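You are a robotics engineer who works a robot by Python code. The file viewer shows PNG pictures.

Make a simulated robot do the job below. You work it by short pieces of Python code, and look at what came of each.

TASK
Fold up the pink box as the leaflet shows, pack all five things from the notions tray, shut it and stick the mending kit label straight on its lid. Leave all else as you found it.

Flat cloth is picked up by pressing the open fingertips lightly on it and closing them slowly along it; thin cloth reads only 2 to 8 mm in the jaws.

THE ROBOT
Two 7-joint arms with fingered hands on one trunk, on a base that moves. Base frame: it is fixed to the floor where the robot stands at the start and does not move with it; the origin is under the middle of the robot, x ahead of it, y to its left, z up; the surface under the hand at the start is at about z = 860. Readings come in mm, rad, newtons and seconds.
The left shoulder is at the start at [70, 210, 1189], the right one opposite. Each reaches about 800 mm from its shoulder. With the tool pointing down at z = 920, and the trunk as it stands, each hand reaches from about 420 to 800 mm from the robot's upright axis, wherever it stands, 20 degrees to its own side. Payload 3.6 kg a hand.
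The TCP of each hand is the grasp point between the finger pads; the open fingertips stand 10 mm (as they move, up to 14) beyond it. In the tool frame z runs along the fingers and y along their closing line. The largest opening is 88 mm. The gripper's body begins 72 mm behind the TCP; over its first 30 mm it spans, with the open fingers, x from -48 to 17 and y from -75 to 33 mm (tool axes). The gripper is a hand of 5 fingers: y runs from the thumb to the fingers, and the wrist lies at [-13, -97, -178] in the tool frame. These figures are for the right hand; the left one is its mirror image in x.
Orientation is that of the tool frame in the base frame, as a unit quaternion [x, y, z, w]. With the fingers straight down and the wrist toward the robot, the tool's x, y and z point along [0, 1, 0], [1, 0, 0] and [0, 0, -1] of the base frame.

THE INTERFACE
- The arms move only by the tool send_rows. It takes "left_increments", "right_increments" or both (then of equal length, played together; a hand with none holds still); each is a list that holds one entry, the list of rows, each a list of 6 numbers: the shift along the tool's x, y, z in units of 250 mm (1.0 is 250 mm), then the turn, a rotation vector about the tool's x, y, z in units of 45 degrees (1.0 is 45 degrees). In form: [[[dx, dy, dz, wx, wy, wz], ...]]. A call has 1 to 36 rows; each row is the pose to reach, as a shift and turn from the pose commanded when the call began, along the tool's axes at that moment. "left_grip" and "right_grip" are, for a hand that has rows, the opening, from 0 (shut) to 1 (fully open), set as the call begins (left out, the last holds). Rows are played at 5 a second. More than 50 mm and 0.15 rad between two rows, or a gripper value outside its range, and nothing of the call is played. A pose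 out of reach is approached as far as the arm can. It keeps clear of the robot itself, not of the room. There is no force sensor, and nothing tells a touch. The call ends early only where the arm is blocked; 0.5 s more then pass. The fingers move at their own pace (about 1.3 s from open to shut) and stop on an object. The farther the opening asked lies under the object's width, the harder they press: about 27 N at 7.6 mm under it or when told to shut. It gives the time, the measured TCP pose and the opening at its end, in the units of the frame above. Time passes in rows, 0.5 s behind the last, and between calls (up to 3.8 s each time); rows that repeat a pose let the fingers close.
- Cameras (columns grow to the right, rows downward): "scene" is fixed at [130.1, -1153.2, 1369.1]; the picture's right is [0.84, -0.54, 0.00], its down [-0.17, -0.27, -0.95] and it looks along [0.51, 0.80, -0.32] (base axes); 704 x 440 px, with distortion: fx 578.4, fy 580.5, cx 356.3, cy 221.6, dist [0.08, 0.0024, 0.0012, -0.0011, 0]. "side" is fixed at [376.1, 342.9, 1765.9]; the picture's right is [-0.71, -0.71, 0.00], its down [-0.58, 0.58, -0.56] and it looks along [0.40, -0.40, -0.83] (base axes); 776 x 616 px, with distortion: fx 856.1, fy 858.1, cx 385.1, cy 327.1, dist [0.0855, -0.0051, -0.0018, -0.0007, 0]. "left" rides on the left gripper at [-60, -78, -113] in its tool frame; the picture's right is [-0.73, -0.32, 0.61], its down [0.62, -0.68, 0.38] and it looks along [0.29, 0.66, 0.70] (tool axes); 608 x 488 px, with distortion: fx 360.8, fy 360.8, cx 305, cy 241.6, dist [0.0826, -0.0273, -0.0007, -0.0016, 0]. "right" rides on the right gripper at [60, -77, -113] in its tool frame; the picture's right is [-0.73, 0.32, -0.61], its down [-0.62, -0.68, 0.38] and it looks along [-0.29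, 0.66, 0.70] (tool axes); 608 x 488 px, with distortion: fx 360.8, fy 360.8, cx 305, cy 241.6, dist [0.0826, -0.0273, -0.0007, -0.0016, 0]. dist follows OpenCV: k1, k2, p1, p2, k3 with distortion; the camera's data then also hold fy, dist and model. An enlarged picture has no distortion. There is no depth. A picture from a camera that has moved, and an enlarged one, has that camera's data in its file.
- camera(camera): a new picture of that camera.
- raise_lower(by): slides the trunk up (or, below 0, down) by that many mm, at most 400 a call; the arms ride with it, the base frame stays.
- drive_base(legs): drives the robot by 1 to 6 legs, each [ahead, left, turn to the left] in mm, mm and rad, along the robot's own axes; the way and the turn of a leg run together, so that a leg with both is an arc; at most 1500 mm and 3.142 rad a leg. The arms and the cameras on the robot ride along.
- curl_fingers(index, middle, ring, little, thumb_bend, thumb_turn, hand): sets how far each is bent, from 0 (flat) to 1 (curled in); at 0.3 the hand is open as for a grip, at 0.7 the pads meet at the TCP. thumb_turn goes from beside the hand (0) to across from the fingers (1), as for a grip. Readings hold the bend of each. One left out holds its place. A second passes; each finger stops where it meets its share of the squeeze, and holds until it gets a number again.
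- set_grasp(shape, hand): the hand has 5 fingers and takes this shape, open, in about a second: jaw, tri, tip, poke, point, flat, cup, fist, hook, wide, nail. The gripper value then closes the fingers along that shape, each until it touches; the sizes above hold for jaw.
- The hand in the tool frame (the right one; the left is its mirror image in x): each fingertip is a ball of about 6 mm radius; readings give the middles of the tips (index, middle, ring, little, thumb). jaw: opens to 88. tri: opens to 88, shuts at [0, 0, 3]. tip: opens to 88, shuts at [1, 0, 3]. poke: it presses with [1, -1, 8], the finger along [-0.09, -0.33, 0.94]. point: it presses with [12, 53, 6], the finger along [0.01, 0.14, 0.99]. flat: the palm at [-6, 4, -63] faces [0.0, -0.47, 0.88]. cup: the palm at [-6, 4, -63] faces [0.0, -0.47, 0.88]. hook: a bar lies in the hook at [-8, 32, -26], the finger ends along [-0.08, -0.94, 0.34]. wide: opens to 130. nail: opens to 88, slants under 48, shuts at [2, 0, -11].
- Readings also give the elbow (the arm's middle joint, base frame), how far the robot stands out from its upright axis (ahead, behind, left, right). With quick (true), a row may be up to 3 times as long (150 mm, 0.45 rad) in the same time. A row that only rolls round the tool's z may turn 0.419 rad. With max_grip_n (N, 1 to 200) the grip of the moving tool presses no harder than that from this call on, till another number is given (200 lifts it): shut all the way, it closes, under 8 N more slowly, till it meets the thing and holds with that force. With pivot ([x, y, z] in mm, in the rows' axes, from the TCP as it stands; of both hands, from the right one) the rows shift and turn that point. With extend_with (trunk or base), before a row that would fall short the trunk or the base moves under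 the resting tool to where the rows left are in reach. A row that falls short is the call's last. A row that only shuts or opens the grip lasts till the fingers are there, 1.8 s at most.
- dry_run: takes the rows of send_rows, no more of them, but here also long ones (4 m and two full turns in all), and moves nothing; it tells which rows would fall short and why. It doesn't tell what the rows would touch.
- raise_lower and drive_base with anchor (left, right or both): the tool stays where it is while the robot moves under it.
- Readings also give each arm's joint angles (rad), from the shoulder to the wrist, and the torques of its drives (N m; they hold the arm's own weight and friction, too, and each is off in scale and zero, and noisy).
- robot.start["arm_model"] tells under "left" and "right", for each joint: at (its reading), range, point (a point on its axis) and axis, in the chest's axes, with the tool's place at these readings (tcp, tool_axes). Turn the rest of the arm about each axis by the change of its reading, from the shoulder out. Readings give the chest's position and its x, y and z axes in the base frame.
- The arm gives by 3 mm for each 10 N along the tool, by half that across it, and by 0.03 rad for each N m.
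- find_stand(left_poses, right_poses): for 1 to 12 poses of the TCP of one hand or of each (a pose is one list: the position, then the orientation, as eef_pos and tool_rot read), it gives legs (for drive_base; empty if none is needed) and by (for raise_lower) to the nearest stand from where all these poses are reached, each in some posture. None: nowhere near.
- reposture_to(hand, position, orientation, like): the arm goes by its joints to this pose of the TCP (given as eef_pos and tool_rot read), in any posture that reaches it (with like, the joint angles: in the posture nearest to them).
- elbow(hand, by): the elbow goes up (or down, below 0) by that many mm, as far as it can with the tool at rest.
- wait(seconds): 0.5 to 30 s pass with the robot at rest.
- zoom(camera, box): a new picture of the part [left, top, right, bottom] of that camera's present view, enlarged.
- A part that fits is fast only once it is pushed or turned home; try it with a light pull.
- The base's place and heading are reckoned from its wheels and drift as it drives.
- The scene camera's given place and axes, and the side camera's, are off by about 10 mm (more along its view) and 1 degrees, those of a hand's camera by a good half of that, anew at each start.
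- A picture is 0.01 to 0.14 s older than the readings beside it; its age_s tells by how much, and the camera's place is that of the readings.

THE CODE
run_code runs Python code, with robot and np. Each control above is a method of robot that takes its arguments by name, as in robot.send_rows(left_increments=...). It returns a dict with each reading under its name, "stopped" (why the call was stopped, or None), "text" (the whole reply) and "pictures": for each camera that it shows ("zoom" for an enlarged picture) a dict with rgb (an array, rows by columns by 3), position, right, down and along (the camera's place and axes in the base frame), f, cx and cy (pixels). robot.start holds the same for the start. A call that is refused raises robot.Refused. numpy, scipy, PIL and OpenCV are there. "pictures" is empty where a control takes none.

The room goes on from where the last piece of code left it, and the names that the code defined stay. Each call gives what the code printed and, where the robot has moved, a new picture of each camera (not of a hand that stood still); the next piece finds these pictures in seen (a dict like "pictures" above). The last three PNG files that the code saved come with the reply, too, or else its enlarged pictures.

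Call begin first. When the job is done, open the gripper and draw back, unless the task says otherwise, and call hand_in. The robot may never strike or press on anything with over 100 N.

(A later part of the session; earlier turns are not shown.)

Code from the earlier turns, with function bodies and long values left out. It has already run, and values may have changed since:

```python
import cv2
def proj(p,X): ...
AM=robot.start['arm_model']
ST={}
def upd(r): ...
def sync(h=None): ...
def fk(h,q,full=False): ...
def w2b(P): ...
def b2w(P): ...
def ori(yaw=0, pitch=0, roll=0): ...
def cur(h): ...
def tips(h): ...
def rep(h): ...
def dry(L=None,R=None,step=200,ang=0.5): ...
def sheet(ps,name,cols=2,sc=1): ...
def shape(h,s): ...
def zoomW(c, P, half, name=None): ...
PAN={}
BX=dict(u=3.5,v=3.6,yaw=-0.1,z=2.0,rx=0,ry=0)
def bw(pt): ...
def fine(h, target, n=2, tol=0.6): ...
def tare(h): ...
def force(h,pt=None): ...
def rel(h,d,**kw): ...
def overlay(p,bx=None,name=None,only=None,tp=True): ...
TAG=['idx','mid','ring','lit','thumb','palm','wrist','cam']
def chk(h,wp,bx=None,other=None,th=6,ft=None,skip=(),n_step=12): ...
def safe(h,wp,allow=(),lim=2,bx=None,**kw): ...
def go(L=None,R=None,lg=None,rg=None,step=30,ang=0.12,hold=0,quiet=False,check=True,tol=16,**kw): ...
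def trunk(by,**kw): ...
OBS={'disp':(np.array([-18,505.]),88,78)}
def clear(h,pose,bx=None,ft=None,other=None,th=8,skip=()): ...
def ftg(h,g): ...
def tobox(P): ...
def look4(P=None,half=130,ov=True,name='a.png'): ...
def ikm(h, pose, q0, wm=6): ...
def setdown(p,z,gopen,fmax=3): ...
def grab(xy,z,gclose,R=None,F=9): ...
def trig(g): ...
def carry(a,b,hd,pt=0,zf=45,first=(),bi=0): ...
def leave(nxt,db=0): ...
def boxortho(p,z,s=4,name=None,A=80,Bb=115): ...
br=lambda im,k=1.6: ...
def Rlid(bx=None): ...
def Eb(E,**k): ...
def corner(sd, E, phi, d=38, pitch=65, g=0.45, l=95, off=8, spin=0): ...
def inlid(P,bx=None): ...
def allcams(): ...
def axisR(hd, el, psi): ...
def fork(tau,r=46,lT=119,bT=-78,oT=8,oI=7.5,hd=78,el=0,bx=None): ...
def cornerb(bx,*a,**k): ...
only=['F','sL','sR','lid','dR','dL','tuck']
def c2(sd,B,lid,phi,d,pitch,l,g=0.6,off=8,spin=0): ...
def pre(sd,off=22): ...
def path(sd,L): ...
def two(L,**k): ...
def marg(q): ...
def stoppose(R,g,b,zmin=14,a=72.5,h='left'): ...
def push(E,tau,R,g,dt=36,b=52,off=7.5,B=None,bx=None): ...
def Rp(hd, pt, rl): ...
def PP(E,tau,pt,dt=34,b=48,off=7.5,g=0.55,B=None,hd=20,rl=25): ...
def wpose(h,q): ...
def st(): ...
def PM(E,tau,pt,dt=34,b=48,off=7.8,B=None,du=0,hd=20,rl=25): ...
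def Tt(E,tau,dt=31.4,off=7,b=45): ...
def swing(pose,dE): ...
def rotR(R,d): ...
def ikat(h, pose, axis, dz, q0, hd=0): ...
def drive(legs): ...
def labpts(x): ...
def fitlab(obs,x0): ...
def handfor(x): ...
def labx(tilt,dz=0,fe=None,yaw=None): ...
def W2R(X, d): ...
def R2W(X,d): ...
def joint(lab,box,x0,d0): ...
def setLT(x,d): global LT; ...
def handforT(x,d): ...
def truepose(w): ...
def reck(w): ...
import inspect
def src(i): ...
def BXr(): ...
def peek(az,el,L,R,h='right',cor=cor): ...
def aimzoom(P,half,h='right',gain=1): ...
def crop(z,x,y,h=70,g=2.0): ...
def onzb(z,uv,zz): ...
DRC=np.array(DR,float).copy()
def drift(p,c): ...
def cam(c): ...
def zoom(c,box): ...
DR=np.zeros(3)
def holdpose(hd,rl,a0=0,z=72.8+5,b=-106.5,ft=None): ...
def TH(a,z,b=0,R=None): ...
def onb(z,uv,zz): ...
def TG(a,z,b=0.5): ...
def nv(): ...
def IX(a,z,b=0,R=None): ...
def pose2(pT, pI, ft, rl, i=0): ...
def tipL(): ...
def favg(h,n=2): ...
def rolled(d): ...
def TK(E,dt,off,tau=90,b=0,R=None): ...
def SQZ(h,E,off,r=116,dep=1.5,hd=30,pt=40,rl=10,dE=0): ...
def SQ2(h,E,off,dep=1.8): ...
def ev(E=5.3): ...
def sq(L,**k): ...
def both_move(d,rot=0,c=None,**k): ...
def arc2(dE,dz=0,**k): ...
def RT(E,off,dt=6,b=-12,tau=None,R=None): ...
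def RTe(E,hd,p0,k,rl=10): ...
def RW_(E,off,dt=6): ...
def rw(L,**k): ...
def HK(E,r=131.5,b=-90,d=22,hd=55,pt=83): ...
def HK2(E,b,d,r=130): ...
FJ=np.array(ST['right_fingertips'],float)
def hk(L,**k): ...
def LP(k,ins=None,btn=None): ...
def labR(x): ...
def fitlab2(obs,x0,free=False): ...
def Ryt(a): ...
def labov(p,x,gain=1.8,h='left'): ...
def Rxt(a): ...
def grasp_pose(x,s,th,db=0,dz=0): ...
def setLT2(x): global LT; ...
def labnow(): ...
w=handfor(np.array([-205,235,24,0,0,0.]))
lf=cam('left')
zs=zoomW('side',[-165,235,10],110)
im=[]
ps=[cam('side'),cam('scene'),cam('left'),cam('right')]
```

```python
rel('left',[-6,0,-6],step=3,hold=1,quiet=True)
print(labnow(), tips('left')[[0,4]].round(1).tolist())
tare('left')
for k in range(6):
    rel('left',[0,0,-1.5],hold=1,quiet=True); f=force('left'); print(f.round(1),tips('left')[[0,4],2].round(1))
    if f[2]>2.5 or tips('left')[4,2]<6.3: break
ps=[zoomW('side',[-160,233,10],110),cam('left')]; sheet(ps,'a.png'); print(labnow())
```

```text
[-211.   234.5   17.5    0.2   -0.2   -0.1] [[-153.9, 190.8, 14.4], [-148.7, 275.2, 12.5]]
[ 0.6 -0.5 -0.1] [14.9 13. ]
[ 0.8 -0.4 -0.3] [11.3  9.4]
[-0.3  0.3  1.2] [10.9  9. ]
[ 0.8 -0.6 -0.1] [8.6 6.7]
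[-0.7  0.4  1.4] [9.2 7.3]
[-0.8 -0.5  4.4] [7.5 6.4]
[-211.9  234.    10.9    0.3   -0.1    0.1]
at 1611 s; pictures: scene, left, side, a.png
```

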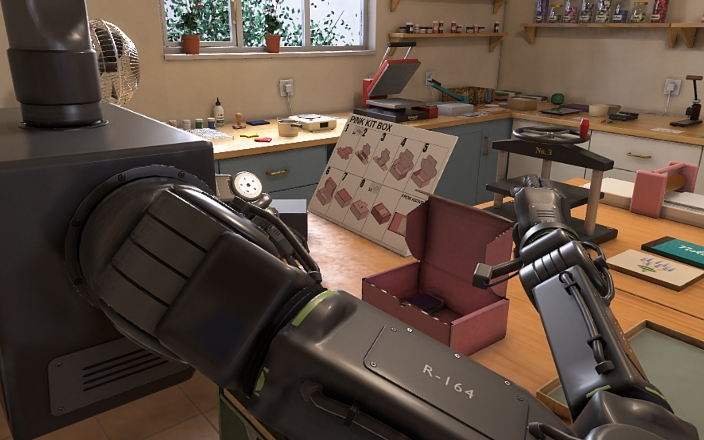

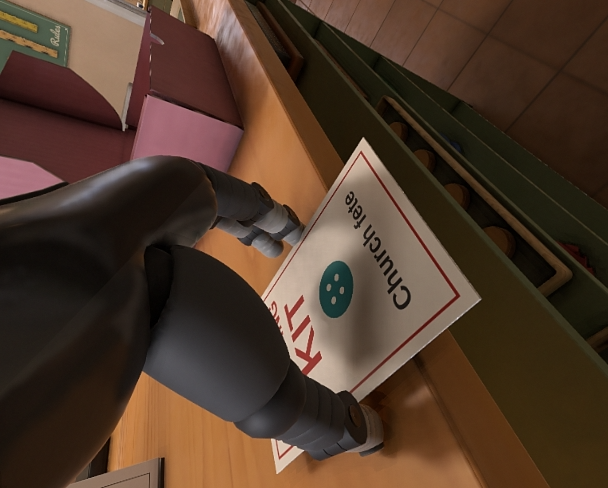

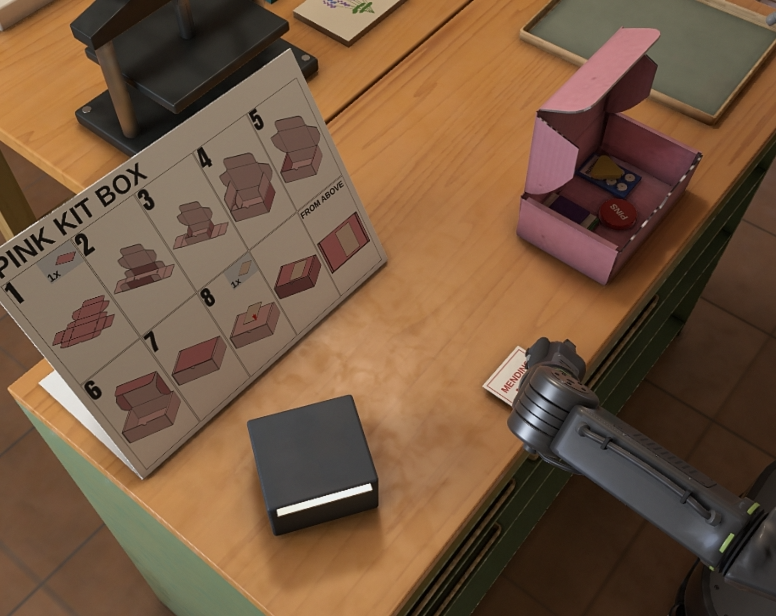

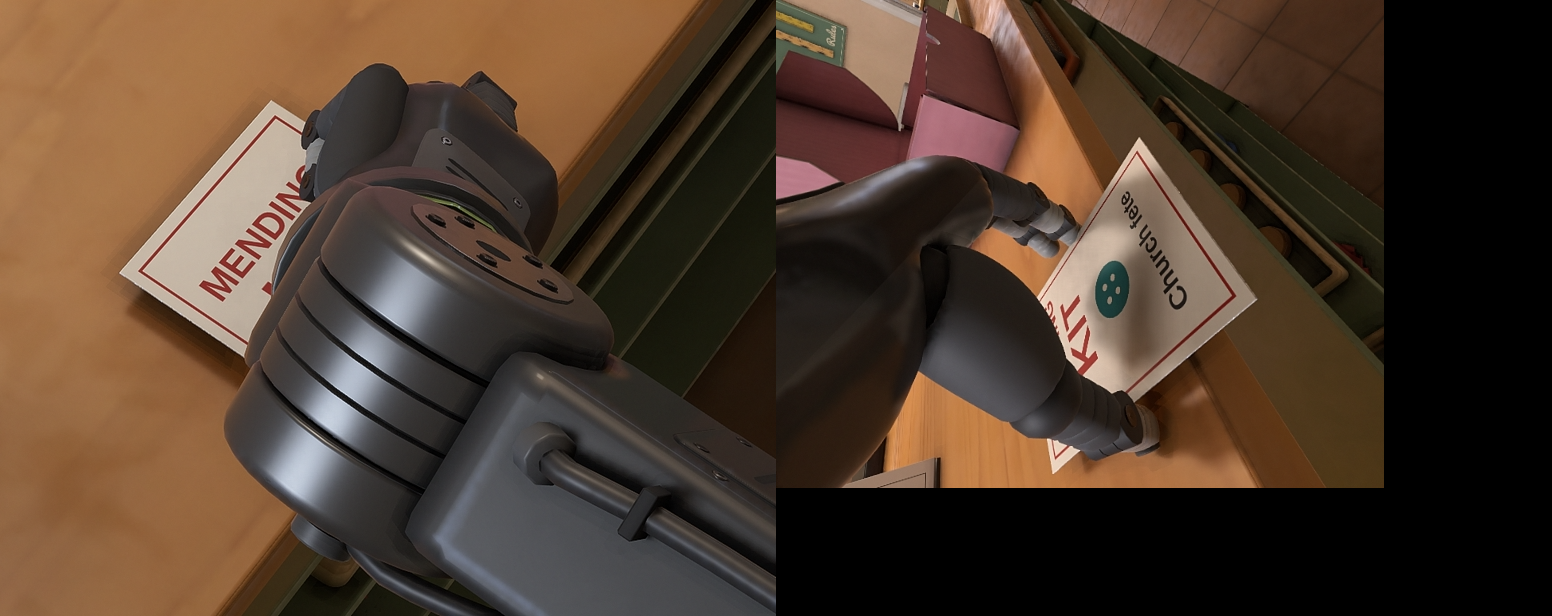

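```python
rel('left',[0,0,0.6],hold=1,quiet=True)
go(L=[cur('left')],lg=1.0,hold=5)
print(tips('left').round(1).tolist())
ps=[zoomW('side',[-160,233,10],110),cam('left')]; sheet(ps,'a.png')
```

```text
left P [-150.3  232.3   10.4] err [-3.3 -0.4 -1. ] rerr [ 0.  -0.1  0.2] w 81.4 q [0.52, 1.09, -0.62, 1.36, 1.92, -1.1, -1.81] elb [-495.6  339.3  220.1]
[[-154.8, 184.1, 7.2], [-141.3, 182.9, 12.4], [-147.7, 241.4, 60.7], [-141.8, 242.9, 69.2], [-152.9, 282.8, 7.3]]
at 1615 s; pictures: scene, left, side, a.png
```

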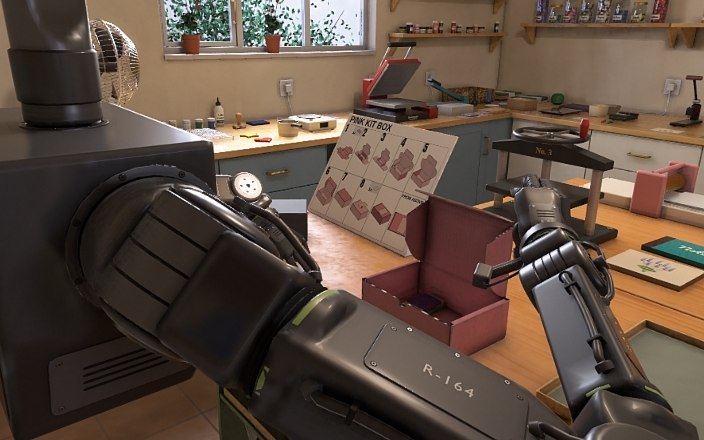

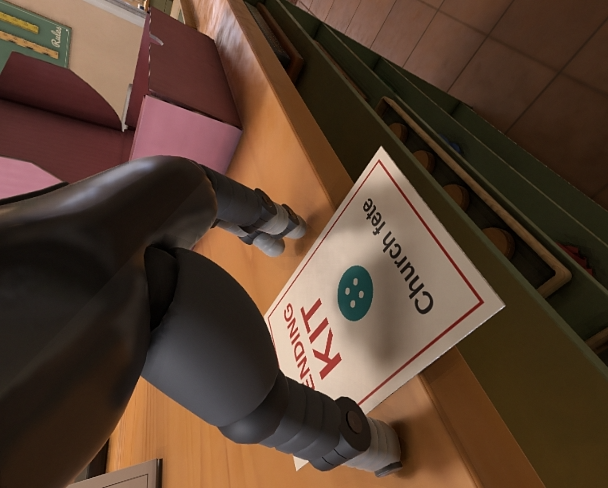

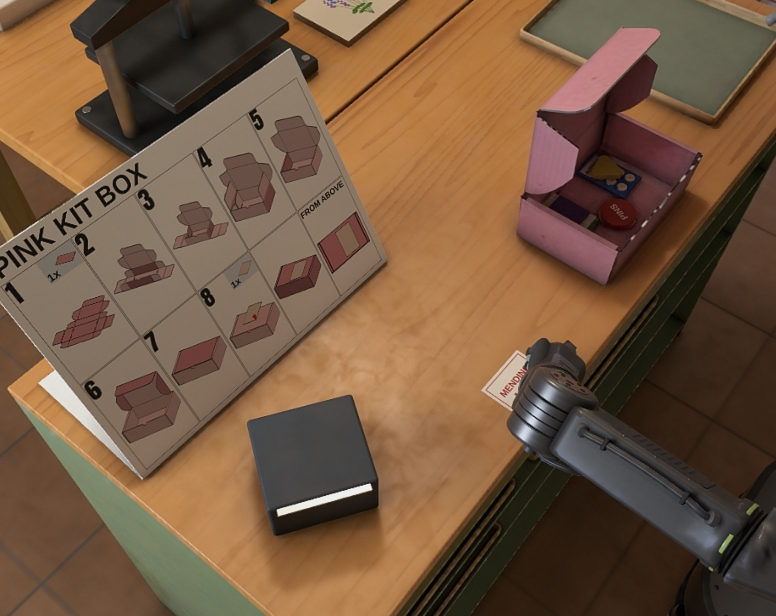

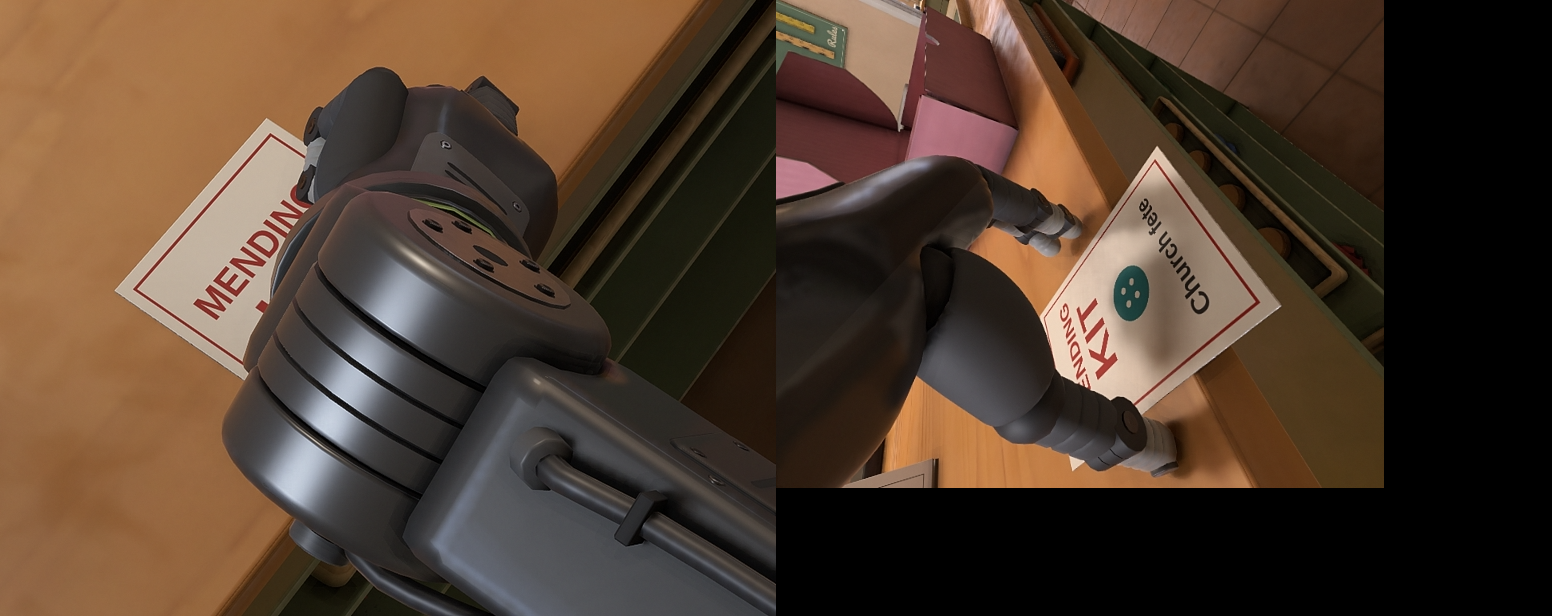

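```python
zs,lf_=ps
xp=fitlab2([(lf_,3,(1157-776,146)),(lf_,2,(1281-776,307)),(lf_,1,(1072-776,471)),(lf_,7,(1158-776,161)),(lf_,6,(1261-776,303)),(lf_,'btn',(1131-776,293))],np.array([-212,234,0.5,0,0,0.]))
xs=fitlab2([(zs,0,(266,119)),(zs,1,(114,291)),(zs,4,(268,134)),(zs,5,(133,288))],np.array([-212,234,0.5,0,0,0.]))
rel('left',[0,0,15],step=5,hold=1,quiet=True); rel('left',[0,0,70],step=20,hold=1)
ps=[zoomW('side',[-160,233,10],110),cam('left')]; sheet(ps,'a.png')
print(PAN['lid'],PAN['tuck'],only)
```

```text
[-210.12, 234.42, -0.48, -1.48, -0.65, 0.23] [0.7, 0.4, 0.1, 0.6, 0.4, 0.2]
[-186.84, 206.37, -41.9, -5.78, 13.14, -8.32] [0.0, 0.0, 0.1, 0.1]
left P [-151.9  235.2   95.2] err [-4.9  2.5 -1.2] rerr [-0.1 -0.2  0.3] w 87.1 q [0.61, 1.19, -0.57, 1.48, 1.94, -1.2, -1.65] elb [-502.3  352.6  252. ]
('B', array([139.5,   0. ,   0. ]), array([1., 0., 0.]), array([[139.5, -97. ,   0. ],
       [275. , -97. ,   0. ],
       [275. ,  97. ,   0. ],
       [139.5,  97. ,   0. ]])) ('lid', array([275.,   0.,   0.]), array([1., 0., 0.]), array([[275., -92.,   0.],
       [318., -92.,   0.],
       [332., -86.,   0.],
       [338., -72.,   0.],
       [338.,  72.,   0.],
       [332.,  86.,   0.],
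       [318.,  92.,   0.],
       [275.,  92.,   0.]])) ['F', 'sL', 'sR', 'lid', 'dR', 'dL', 'tuck']
at 1618 s; pictures: scene, left, side, a.png
```

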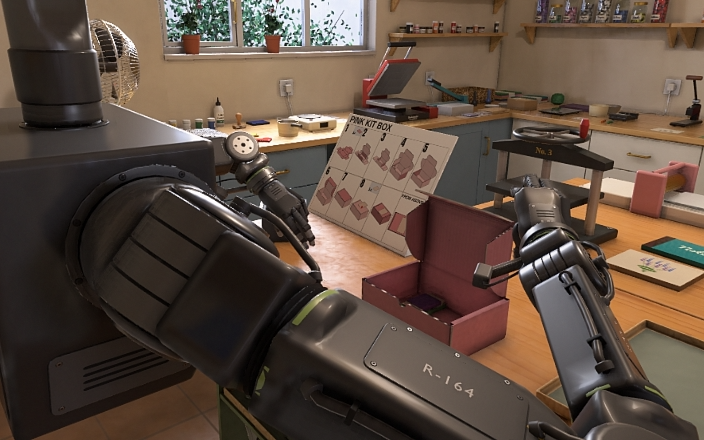

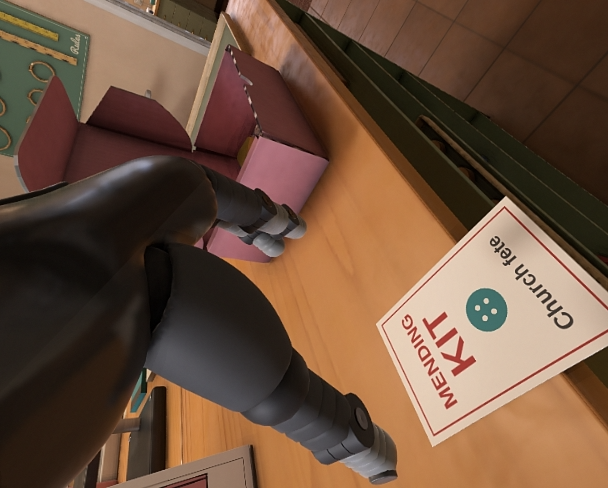

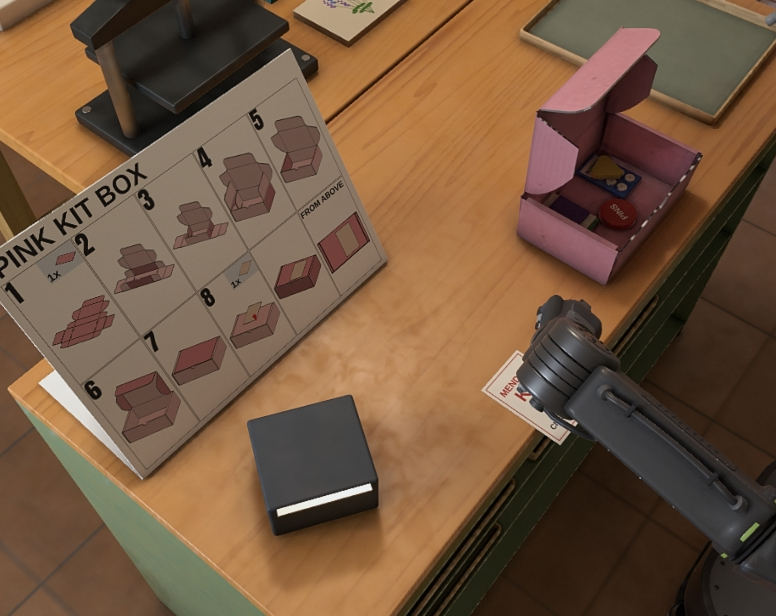

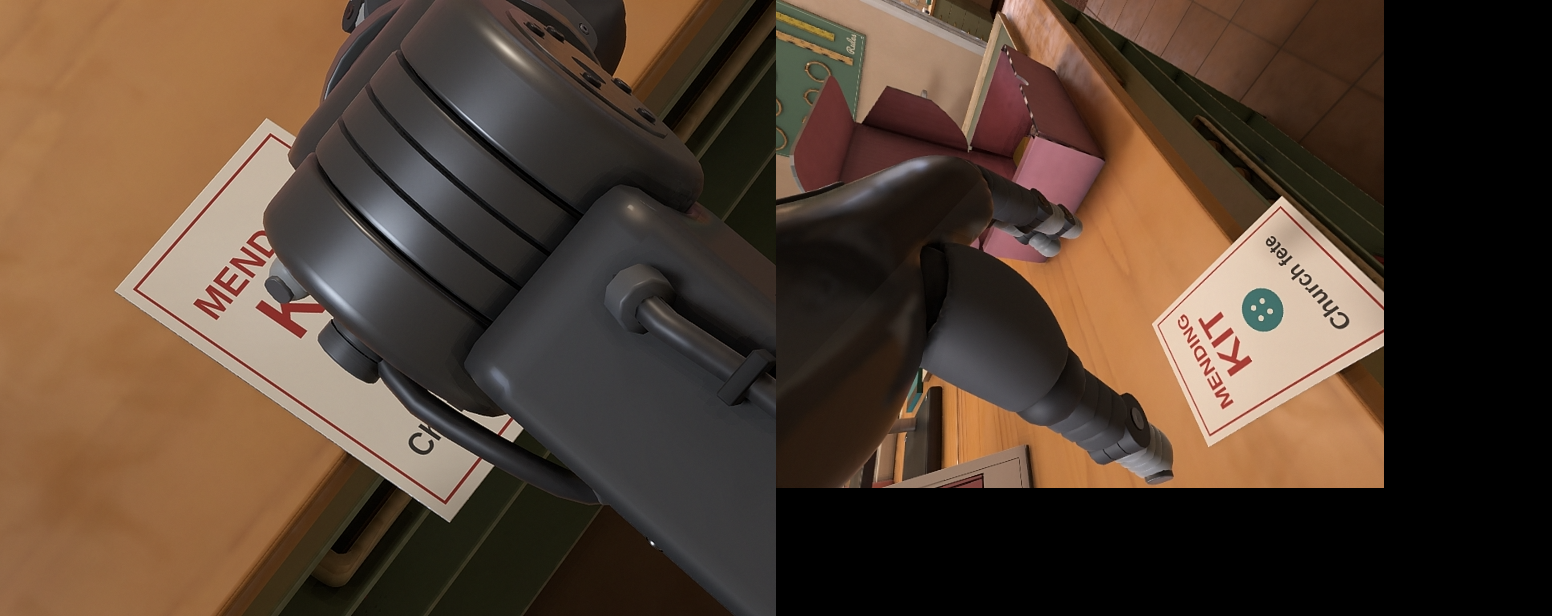

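```python
za=zoomW('side',bw([0,0,90]),190); zb=zoomW('scene',bw([0,0,100]),190); zc=zoomW('side',bw([0,0,20]),100)
sheet([overlay(za,only=only+['B']),overlay(zb,only=only+['B']),br(zc['rgb'],1.8),overlay(cam('left'),only=only)],'a.png')
rep('right'); print(ST['robot x, y, heading'], ST.get('trunk'), TAG, FJ.keys() if isinstance(FJ,dict) else FJ)
```

```text
right P [-108.5 -260.3  257.6] err [0.5 0.6 2.2] rerr [-0.1 -0.2  0. ] w 79.2 q [0.83, 1.03, -0.93, 1.96, 0.56, 0.01, 0.67] elb [-469.8 -595.5  237.3]
[133.7, -585.8, 0.092] None ['idx', 'mid', 'ring', 'lit', 'thumb', 'palm', 'wrist', 'cam'] [[  5.   45.    4.3]
 [ -8.3  45.9   3.1]
 [-23.   45.9   0.8]
 [-36.2  44.8 -13. ]
 [ -0.3 -45.8   1.9]]
at 1618 s; pictures: a.png
```

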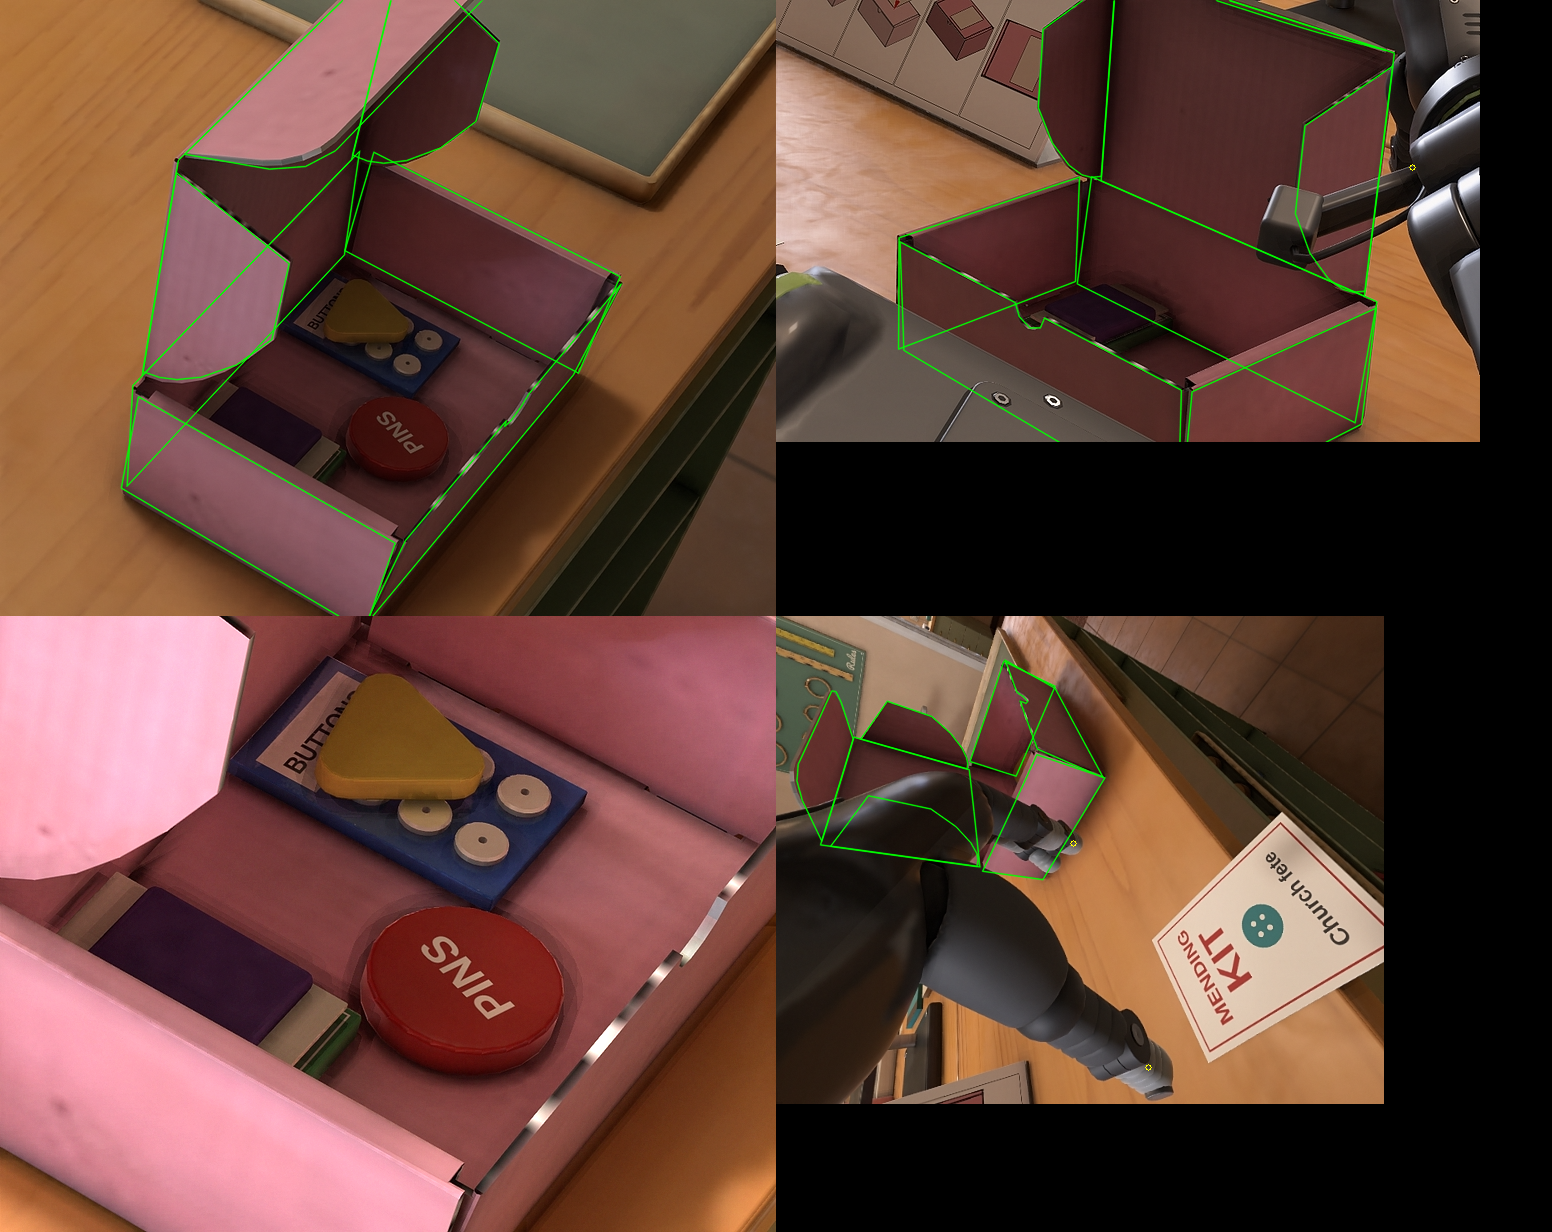

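```python
OBS['lab']=(np.array([-153.,234.]),72,3)
print(OBS)
qL=np.array(ST['left_joint angles']); qR=np.array(ST['right_joint angles'])
for R_ in (ori(-50,0,-38),ori(-65,0,-38),ori(-50,15,-38),ori(-65,15,-20),ori(-35,0,-38)):
    w,i,zc=stoppose(R_,1.0,66,a=78)
    q,e=ikm('left',w,qL); P,R,pts,axs=fk('left',q,True)
    print(np.round(w[0]),i,round(zc),np.round(q,2).tolist(),round(e,1),round(marg(q),2),'elb',np.round(b2w(pts[3])),'wr',np.round(b2w(pts[5])),clear('left',w,ft=ftg('left',1.),th=6))
TR=[(91,71,-10),(70,72,-8),(55,74,-3),(40,86,5),(30,98,15),(25,100,21),(19,98,26)]
for q0 in (qR,np.array([1.7,0.9,-1.5,1.7,1.8,-1.0,0.5])):
    q=q0
    for E,t,pt in TR:
        w,bb=PP(E,t,pt,B=87); q,e=ikm('right',w,q); T=w[0]+ftg('right',.55)@w[1].T
        print(E,t,pt,np.round(w[0]),np.round(q,1).tolist(),round(e,1),inlid(T[:2],bb).round(0).tolist(),clear('right',w,bb,ft=ftg('right',.55),th=4))
```

```text
{'disp': (array([-13.6, 491.1]), 88, 78), 'lab': (array([-153.,  234.]), 72, 3)}
[-4. 37. 34.] 0 35 [1.22, 0.26, -0.8, 0.19, 1.72, -1.36, -0.88] 41.3 0.05 elb [-308.  129.  262.] wr [-31. 178. 183.] ['idx-B 4']
[ 8. 43. 34.] 0 35 [1.29, 0.26, -1.23, 0.19, 2.07, -1.4, -1.05] 74.3 0.01 elb [-305.  125.  270.] wr [-25. 170. 198.] ['idx-B 4']
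[-10.  31.  32.] 0 43 [1.15, 0.27, -0.61, 0.19, 1.78, -1.3, -0.97] 17.3 0.12 elb [-316.  139.  244.] wr [-46. 196. 148.] ['idx-B -1', 'idx-lid 0', 'idx-eBL 0', 'idx-dL 1']
[ 4. 40. 35.] 0 46 [1.21, 0.26, -0.72, 0.19, 1.74, -1.31, -1.29] 25.7 0.1 elb [-310.  132.  259.] wr [-34. 185. 177.] ['idx-B -1', 'idx-lid -1', 'idx-dL -1']
[-14.  28.  34.] 0 35 [1.2, 0.26, -0.74, 0.19, 1.71, -1.27, -0.73] 7.4 0.14 elb [-310.  130.  255.] wr [-35. 179. 169.] ['idx-B 1', 'idx-lid 1', 'idx-eBL 2', 'idx-dL 3']
91 71 -10 [ 14. -13. 223.] [1.6, -0.3, -1.6, 0.2, 1.9, -1.0, 0.3] 21.1 [[145.0, 73.0, 26.0], [139.0, 61.0, 29.0]] ['thumb-tuck -0']
70 72 -8 [-40. -12. 203.] [1.6, -0.0, -1.5, 0.8, 1.7, -1.0, 0.6] 0.0 [[127.0, 73.0, 19.0], [120.0, 61.0, 21.0]] ['thumb-tuck -1']
55 74 -3 [-71. -12. 179.] [1.5, 0.1, -1.6, 1.2, 1.4, -0.9, 0.9] 0.0 [[118.0, 73.0, 14.0], [111.0, 62.0, 14.0]] ['thumb-tuck -1']
40 86 5 [-92. -12. 144.] [1.4, 0.2, -1.5, 1.4, 1.0, -0.8, 1.1] 0.0 [[107.0, 73.0, 7.0], [99.0, 62.0, 6.0]] ['idx-lid -0', 'mid-lid -2', 'ring-lid -1', 'thumb-tuck -1']
30 98 15 [-97. -12. 120.] [1.2, 0.3, -1.4, 1.5, 0.6, -0.8, 1.2] 0.0 [[100.0, 73.0, 7.0], [92.0, 61.0, 4.0]] ['idx-lid -1', 'mid-lid -3', 'ring-lid -3', 'thumb-tuck -1']
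25 100 21 [-100.  -12.  111.] [1.1, 0.3, -1.3, 1.6, 0.4, -0.7, 1.2] 0.0 [[100.0, 72.0, 8.0], [91.0, 61.0, 5.0]] ['idx-lid 0', 'mid-lid -2', 'ring-lid -2', 'thumb-tuck -0']
19 98 26 [-104.  -13.   99.] [0.9, 0.3, -1.2, 1.6, 0.3, -0.7, 1.2] 0.0 [[100.0, 71.0, 8.0], [92.0, 60.0, 5.0]] ['idx-lid 0', 'mid-lid -3', 'ring-lid -3', 'lit-lid 3', 'thumb-tuck -1']
91 71 -10 [ 14. -13. 223.] [1.7, -0.3, -1.7, 0.2, 2.0, -1.0, 0.3] 21.1 [[145.0, 73.0, 26.0], [139.0, 61.0, 29.0]] ['thumb-tuck -0']
70 72 -8 [-40. -12. 203.] [1.6, -0.0, -1.5, 0.8, 1.7, -1.0, 0.6] 0.0 [[127.0, 73.0, 19.0], [120.0, 61.0, 21.0]] ['thumb-tuck -1']
55 74 -3 [-71. -12. 179.] [1.5, 0.1, -1.6, 1.2, 1.4, -0.9, 0.9] 0.0 [[118.0, 73.0, 14.0], [111.0, 62.0, 14.0]] ['thumb-tuck -1']
40 86 5 [-92. -12. 144.] [1.4, 0.2, -1.5, 1.4, 1.0, -0.8, 1.1] 0.0 [[107.0, 73.0, 7.0], [99.0, 62.0, 6.0]] ['idx-lid -0', 'mid-lid -2', 'ring-lid -1', 'thumb-tuck -1']
30 98 15 [-97. -12. 120.] [1.2, 0.3, -1.4, 1.5, 0.6, -0.8, 1.2] 0.0 [[100.0, 73.0, 7.0], [92.0, 61.0, 4.0]] ['idx-lid -1', 'mid-lid -3', 'ring-lid -3', 'thumb-tuck -1']
25 100 21 [-100.  -12.  111.] [1.1, 0.3, -1.3, 1.6, 0.4, -0.7, 1.2] 0.0 [[100.0, 72.0, 8.0], [91.0, 61.0, 5.0]] ['idx-lid 0', 'mid-lid -2', 'ring-lid -2', 'thumb-tuck -0']
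19 98 26 [-104.  -13.   99.] [0.9, 0.3, -1.2, 1.6, 0.3, -0.7, 1.2] 0.0 [[100.0, 71.0, 8.0], [92.0, 60.0, 5.0]] ['idx-lid 0', 'mid-lid -3', 'ring-lid -3', 'lit-lid 3', 'thumb-tuck -1']
at 1618 s; pictures: none, as the robot has not moved
```

```python
print({k:ST[k] for k in ST if not k.startswith(('left_','right_')) and k not in('pictures','text')})
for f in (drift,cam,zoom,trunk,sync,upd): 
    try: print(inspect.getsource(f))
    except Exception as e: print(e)
print(DRC,DR)
print(b2w(fk('left',qL,True)[2][0]),b2w(fk('right',qR,True)[2][0]))
import re
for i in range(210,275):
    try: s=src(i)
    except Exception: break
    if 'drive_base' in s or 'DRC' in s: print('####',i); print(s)
```

```text
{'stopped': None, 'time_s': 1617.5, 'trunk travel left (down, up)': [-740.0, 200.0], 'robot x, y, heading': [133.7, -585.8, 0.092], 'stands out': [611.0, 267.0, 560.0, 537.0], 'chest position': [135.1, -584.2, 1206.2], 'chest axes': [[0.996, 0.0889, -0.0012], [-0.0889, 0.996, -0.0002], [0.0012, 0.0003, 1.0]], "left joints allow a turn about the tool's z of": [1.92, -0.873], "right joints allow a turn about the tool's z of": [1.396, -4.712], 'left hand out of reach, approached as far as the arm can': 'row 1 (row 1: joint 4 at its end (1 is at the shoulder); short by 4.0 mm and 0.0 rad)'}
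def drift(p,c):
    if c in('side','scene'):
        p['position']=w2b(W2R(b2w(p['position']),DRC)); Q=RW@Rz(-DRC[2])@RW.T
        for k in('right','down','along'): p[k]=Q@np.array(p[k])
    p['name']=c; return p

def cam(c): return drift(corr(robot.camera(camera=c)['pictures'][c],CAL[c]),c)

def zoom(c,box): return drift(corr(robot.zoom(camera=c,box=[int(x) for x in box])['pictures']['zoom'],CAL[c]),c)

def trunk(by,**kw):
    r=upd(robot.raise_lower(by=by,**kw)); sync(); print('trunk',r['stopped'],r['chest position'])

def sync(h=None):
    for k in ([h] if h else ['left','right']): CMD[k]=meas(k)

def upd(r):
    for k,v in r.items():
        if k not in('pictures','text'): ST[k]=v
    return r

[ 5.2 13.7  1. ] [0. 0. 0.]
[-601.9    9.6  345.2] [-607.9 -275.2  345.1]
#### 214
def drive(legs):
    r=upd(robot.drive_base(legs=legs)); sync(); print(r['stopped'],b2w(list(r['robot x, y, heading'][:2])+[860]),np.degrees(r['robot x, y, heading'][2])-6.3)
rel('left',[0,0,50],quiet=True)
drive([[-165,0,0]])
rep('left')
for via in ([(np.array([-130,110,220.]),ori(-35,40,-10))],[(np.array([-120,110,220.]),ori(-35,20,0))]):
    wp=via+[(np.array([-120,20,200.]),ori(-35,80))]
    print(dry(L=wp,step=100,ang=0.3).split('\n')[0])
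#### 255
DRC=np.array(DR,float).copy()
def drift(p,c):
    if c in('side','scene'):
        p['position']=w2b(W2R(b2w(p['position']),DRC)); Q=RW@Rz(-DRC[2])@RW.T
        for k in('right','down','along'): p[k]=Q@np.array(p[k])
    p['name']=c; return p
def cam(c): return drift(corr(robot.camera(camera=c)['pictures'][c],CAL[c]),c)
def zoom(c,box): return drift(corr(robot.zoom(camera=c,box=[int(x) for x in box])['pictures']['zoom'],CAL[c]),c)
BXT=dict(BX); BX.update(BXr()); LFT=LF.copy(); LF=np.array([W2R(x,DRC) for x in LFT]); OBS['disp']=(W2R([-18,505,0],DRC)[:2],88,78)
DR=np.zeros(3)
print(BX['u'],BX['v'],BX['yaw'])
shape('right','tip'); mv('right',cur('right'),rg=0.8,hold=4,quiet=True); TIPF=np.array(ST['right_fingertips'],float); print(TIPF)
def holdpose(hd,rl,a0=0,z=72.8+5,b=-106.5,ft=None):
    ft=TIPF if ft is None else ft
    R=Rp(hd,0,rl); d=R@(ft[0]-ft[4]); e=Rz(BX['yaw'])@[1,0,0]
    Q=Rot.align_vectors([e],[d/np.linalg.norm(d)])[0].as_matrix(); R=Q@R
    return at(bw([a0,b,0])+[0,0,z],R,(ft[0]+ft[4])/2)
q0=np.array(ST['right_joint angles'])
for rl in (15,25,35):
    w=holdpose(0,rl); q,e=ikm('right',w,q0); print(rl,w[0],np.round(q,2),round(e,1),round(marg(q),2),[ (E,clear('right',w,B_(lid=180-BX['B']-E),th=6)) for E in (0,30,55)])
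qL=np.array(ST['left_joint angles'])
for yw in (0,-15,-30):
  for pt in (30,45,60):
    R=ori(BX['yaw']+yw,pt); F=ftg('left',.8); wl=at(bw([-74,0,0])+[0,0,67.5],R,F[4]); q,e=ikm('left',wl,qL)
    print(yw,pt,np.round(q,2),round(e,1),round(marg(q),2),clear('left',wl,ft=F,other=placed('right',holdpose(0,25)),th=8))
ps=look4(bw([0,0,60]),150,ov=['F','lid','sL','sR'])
at 1618 s; pictures: none, as the robot has not moved
```

```python
def sh(w,d,dz,dv=0): return (w[0]-[d,dv,dz],w[1])
def mg(h,q):
    rg=np.array(AM[h]['range']); return round(float(np.min(np.minimum(q-rg[:,0],rg[:,1]-q))),2)
WS,_,_=stoppose(ori(-50,0,-38),1.0,66,a=78)
XP=np.array([-210.1,234.4,0.3,-1.4,0,0]); XL=np.r_[bw([-64+9-1,-20,0])[:2],73,BX['yaw'],0,0]
for d,dz in ((0,0),(0,-120),(60,0),(60,-80),(100,0),(100,-60),(130,0),(160,0)):
    o=[]
    q,e=ikm('left',sh(WS,d,dz),qL); o.append(('stop',round(e),mg('left',q)))
    q=np.array([1.6,0.5,-1.5,1.5,1.7,-1.0,0.5]); ms=[]
    for E,t,pt in TR:
        w,bb=PP(E,t,pt,B=87); q,e=ikm('right',sh(w,d,dz),q); ms.append(mg('right',q) if e<1 else -round(e))
    o.append(ms)
    for nm,x in (('pick',XP),('place',XL)):
        for th in (0,20):
            q,e=ikm('left',sh(grasp_pose(x,20,th),d,dz),qL); o.append((nm,th,round(e),mg('left',q)))
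    print(d,dz,o)
print(np.round(AM['left']['range'],2).tolist())
```

```text
0 0 [('stop', 41, 0.05), [-21, 0.37, 0.52, 0.61, 0.65, 0.67, 0.67], ('pick', 0, 0, 0.17), ('pick', 20, 0, 0.4), ('place', 0, 0, 0.34), ('place', 20, 0, 0.55)]
0 -120 [('stop', 26, 0.0), [-35, 0.25, 0.44, 0.56, 0.6, 0.6, 0.6], ('pick', 0, 0, 0.05), ('pick', 20, 0, 0.29), ('place', 0, 0, 0.25), ('place', 20, 0, 0.46)]
60 0 [('stop', 2, 0.0), [0.36, 0.49, 0.54, 0.55, 0.53, 0.54, 0.57], ('pick', 0, 0, 0.24), ('pick', 20, 0, 0.49), ('place', 0, 0, 0.42), ('place', 20, 0, 0.56)]
60 -80 [('stop', 0, 0.04), [0.26, 0.41, 0.51, 0.54, 0.52, 0.49, 0.48], ('pick', 0, 0, 0.14), ('pick', 20, 0, 0.51), ('place', 0, 0, 0.37), ('place', 20, 0, 0.51)]
100 0 [('stop', 0, 0.18), [0.43, 0.5, 0.53, 0.5, 0.45, 0.44, 0.47], ('pick', 0, 0, 0.3), ('pick', 20, 0, 0.49), ('place', 0, 0, 0.46), ('place', 20, 0, 0.52)]
100 -60 [('stop', 0, 0.18), [0.37, 0.46, 0.52, 0.51, 0.45, 0.41, 0.38], ('pick', 0, 0, 0.21), ('pick', 20, 0, 0.55), ('place', 0, 0, 0.42), ('place', 20, 0, 0.48)]
130 0 [('stop', 0, 0.26), [0.46, 0.51, 0.51, 0.45, 0.38, 0.36, 0.4], ('pick', 0, 0, 0.36), ('pick', 20, 0, 0.46), ('place', 0, 0, 0.48), ('place', 20, 0, 0.41)]
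160 0 [('stop', 0, 0.32), [0.47, 0.51, 0.49, 0.41, 0.31, 0.27, 0.33], ('pick', 0, 0, 0.46), ('pick', 20, 0, 0.48), ('place', 0, 0, 0.49), ('place', 20, 0, 0.29)]
[[-1.15, 2.97], [-0.4, 2.57], [-2.57, 2.57], [0.03, 2.51], [-2.86, 2.86], [-1.41, 1.41], [-3.0, 3.0]]
at 1618 s; pictures: none, as the robot has not moved
```

```python
pb=[cam('left'),cam('right'),cam('side')]
r=upd(robot.drive_base(legs=[[115,0,0]],anchor='both')); sync(); print(r['stopped'],b2w(list(r['robot x, y, heading'][:2])+[860]),r['robot x, y, heading'])
rep('left'); rep('right')
pa=[cam('left'),cam('right')]
sheet([labov(pb[0],XP,1.2),labov(pa[0],XP,1.2),overlay(pb[1],only=only),overlay(pa[1],only=only)],'a.png')
```

```text
None [-560.2 -135.4    0. ] [248.1, -576.1, 0.089]
left P [-148.5  233.7   94.5] err [0. 0. 0.] rerr [0. 0. 0.] w 87.1 q [0.29, 1.75, -0.72, 1.91, 2.5, -0.75, -1.98] elb [-467.4  380.   387.7]
right P [-106.6 -260.1  256.4] err [0. 0. 0.] rerr [0. 0. 0.] w 79.2 q [0.18, 1.1, -0.35, 2.4, 0.44, -0.14, 0.68] elb [-446.3 -614.1  205.2]
at 1621 s; pictures: scene, side, a.png
```

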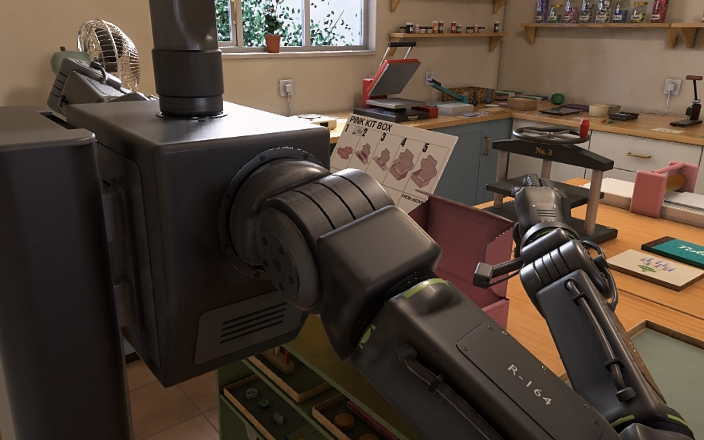

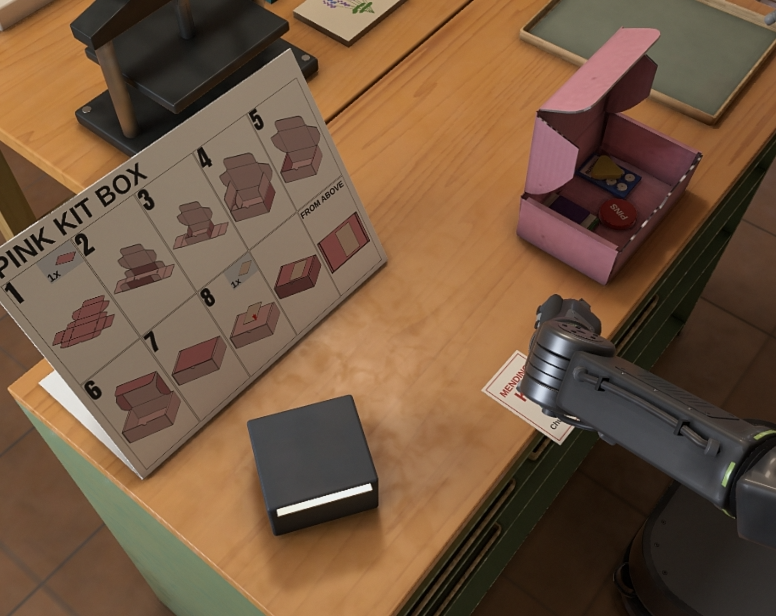

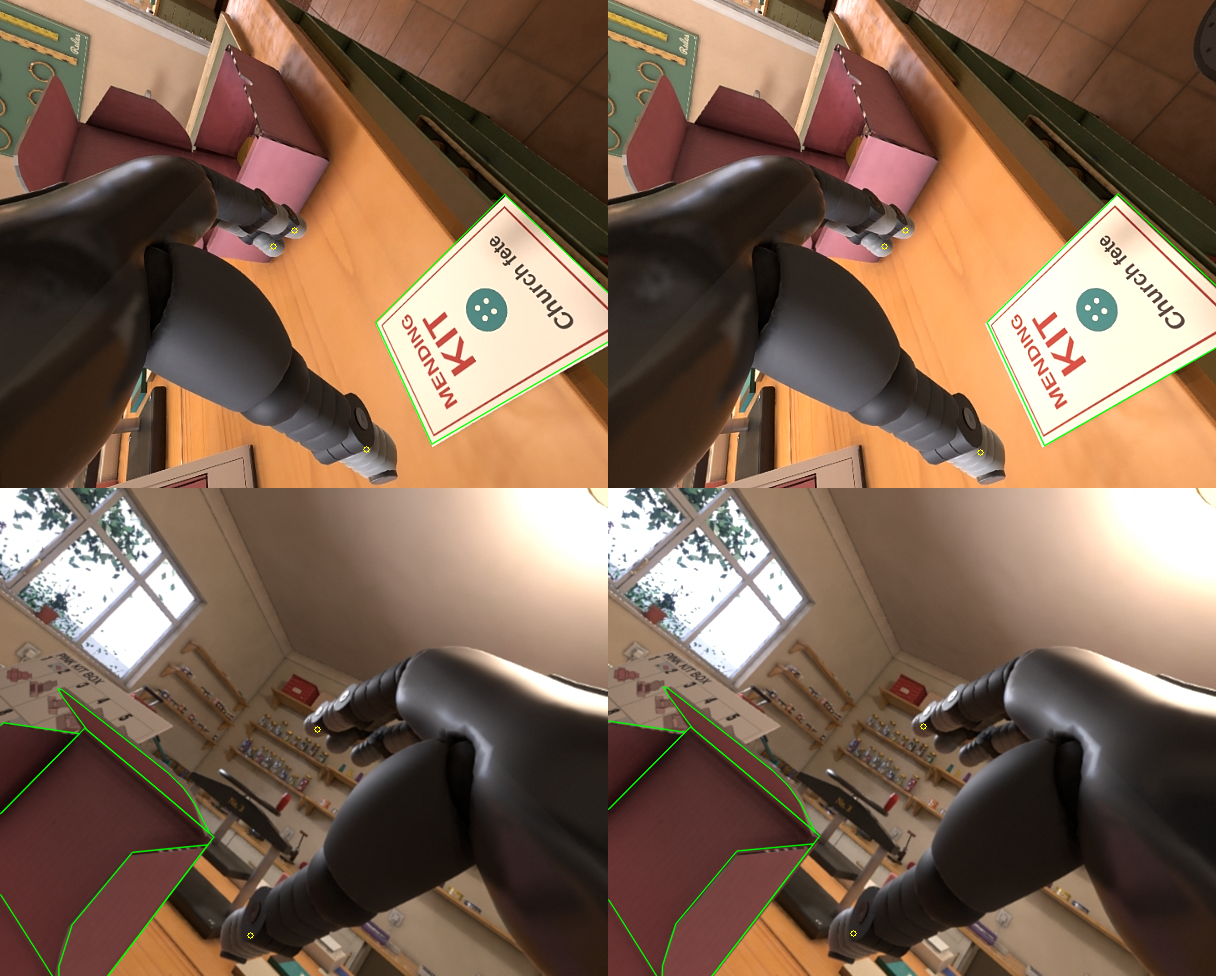

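```python
shape('left','jaw')
go(L=[cur('left')],lg=1.0,hold=2,quiet=True,max_grip_n=200)
WS,_,_=stoppose(ori(-50,0,-38),1.0,66,a=78)
Pc,Rc=cur('left')
wp=[(Pc+[30,-20,30],Rc),(WS[0]+[-5,90,90],WS[1]),(WS[0]+[20,45,50],WS[1]),(WS[0]+[18,10,5],WS[1]),(WS[0]+[10,0,0],WS[1])]
print(chk('left',wp,None)); t=dry(L=wp,step=60,ang=0.2).split('\n')[0]; print(t)
if 'every row' in t:
    safe('left',wp,step=20,hold=1)
ps=look4(bw([60,60,60]),160,ov=only+['B']); print(tobox(tips('left')).round(1))
```

```text
left jaw [0.31, 0.3, 0.36, 0.44, 0.3, 0.97] [[-5.4, 47.8, 3.1], [9.6, 50.5, 4.6], [22.4, 42.4, 1.7], [36.2, 38.0, -10.4], [1.1, -50.3, 0.9]] 87.0
{}
every row is in reach
left P [ 8.1 39.4 33.6] err [ 2.4  2.4 -0.6] rerr [ 0.2 -0.2 -0.3] w 87.0 q [1.14, 0.66, -1.34, 0.92, 2.25, -1.21, -0.68] elb [-243.4  237.5  240.9]
[[ 94.2  70.   34.4]
 [104.2  75.1  24. ]
 [114.2  84.2  19.5]
 [128.4  98.9  24.9]
 [ 35.1 148.6  32.3]]
at 1627 s; pictures: scene, left, side, a.png
```

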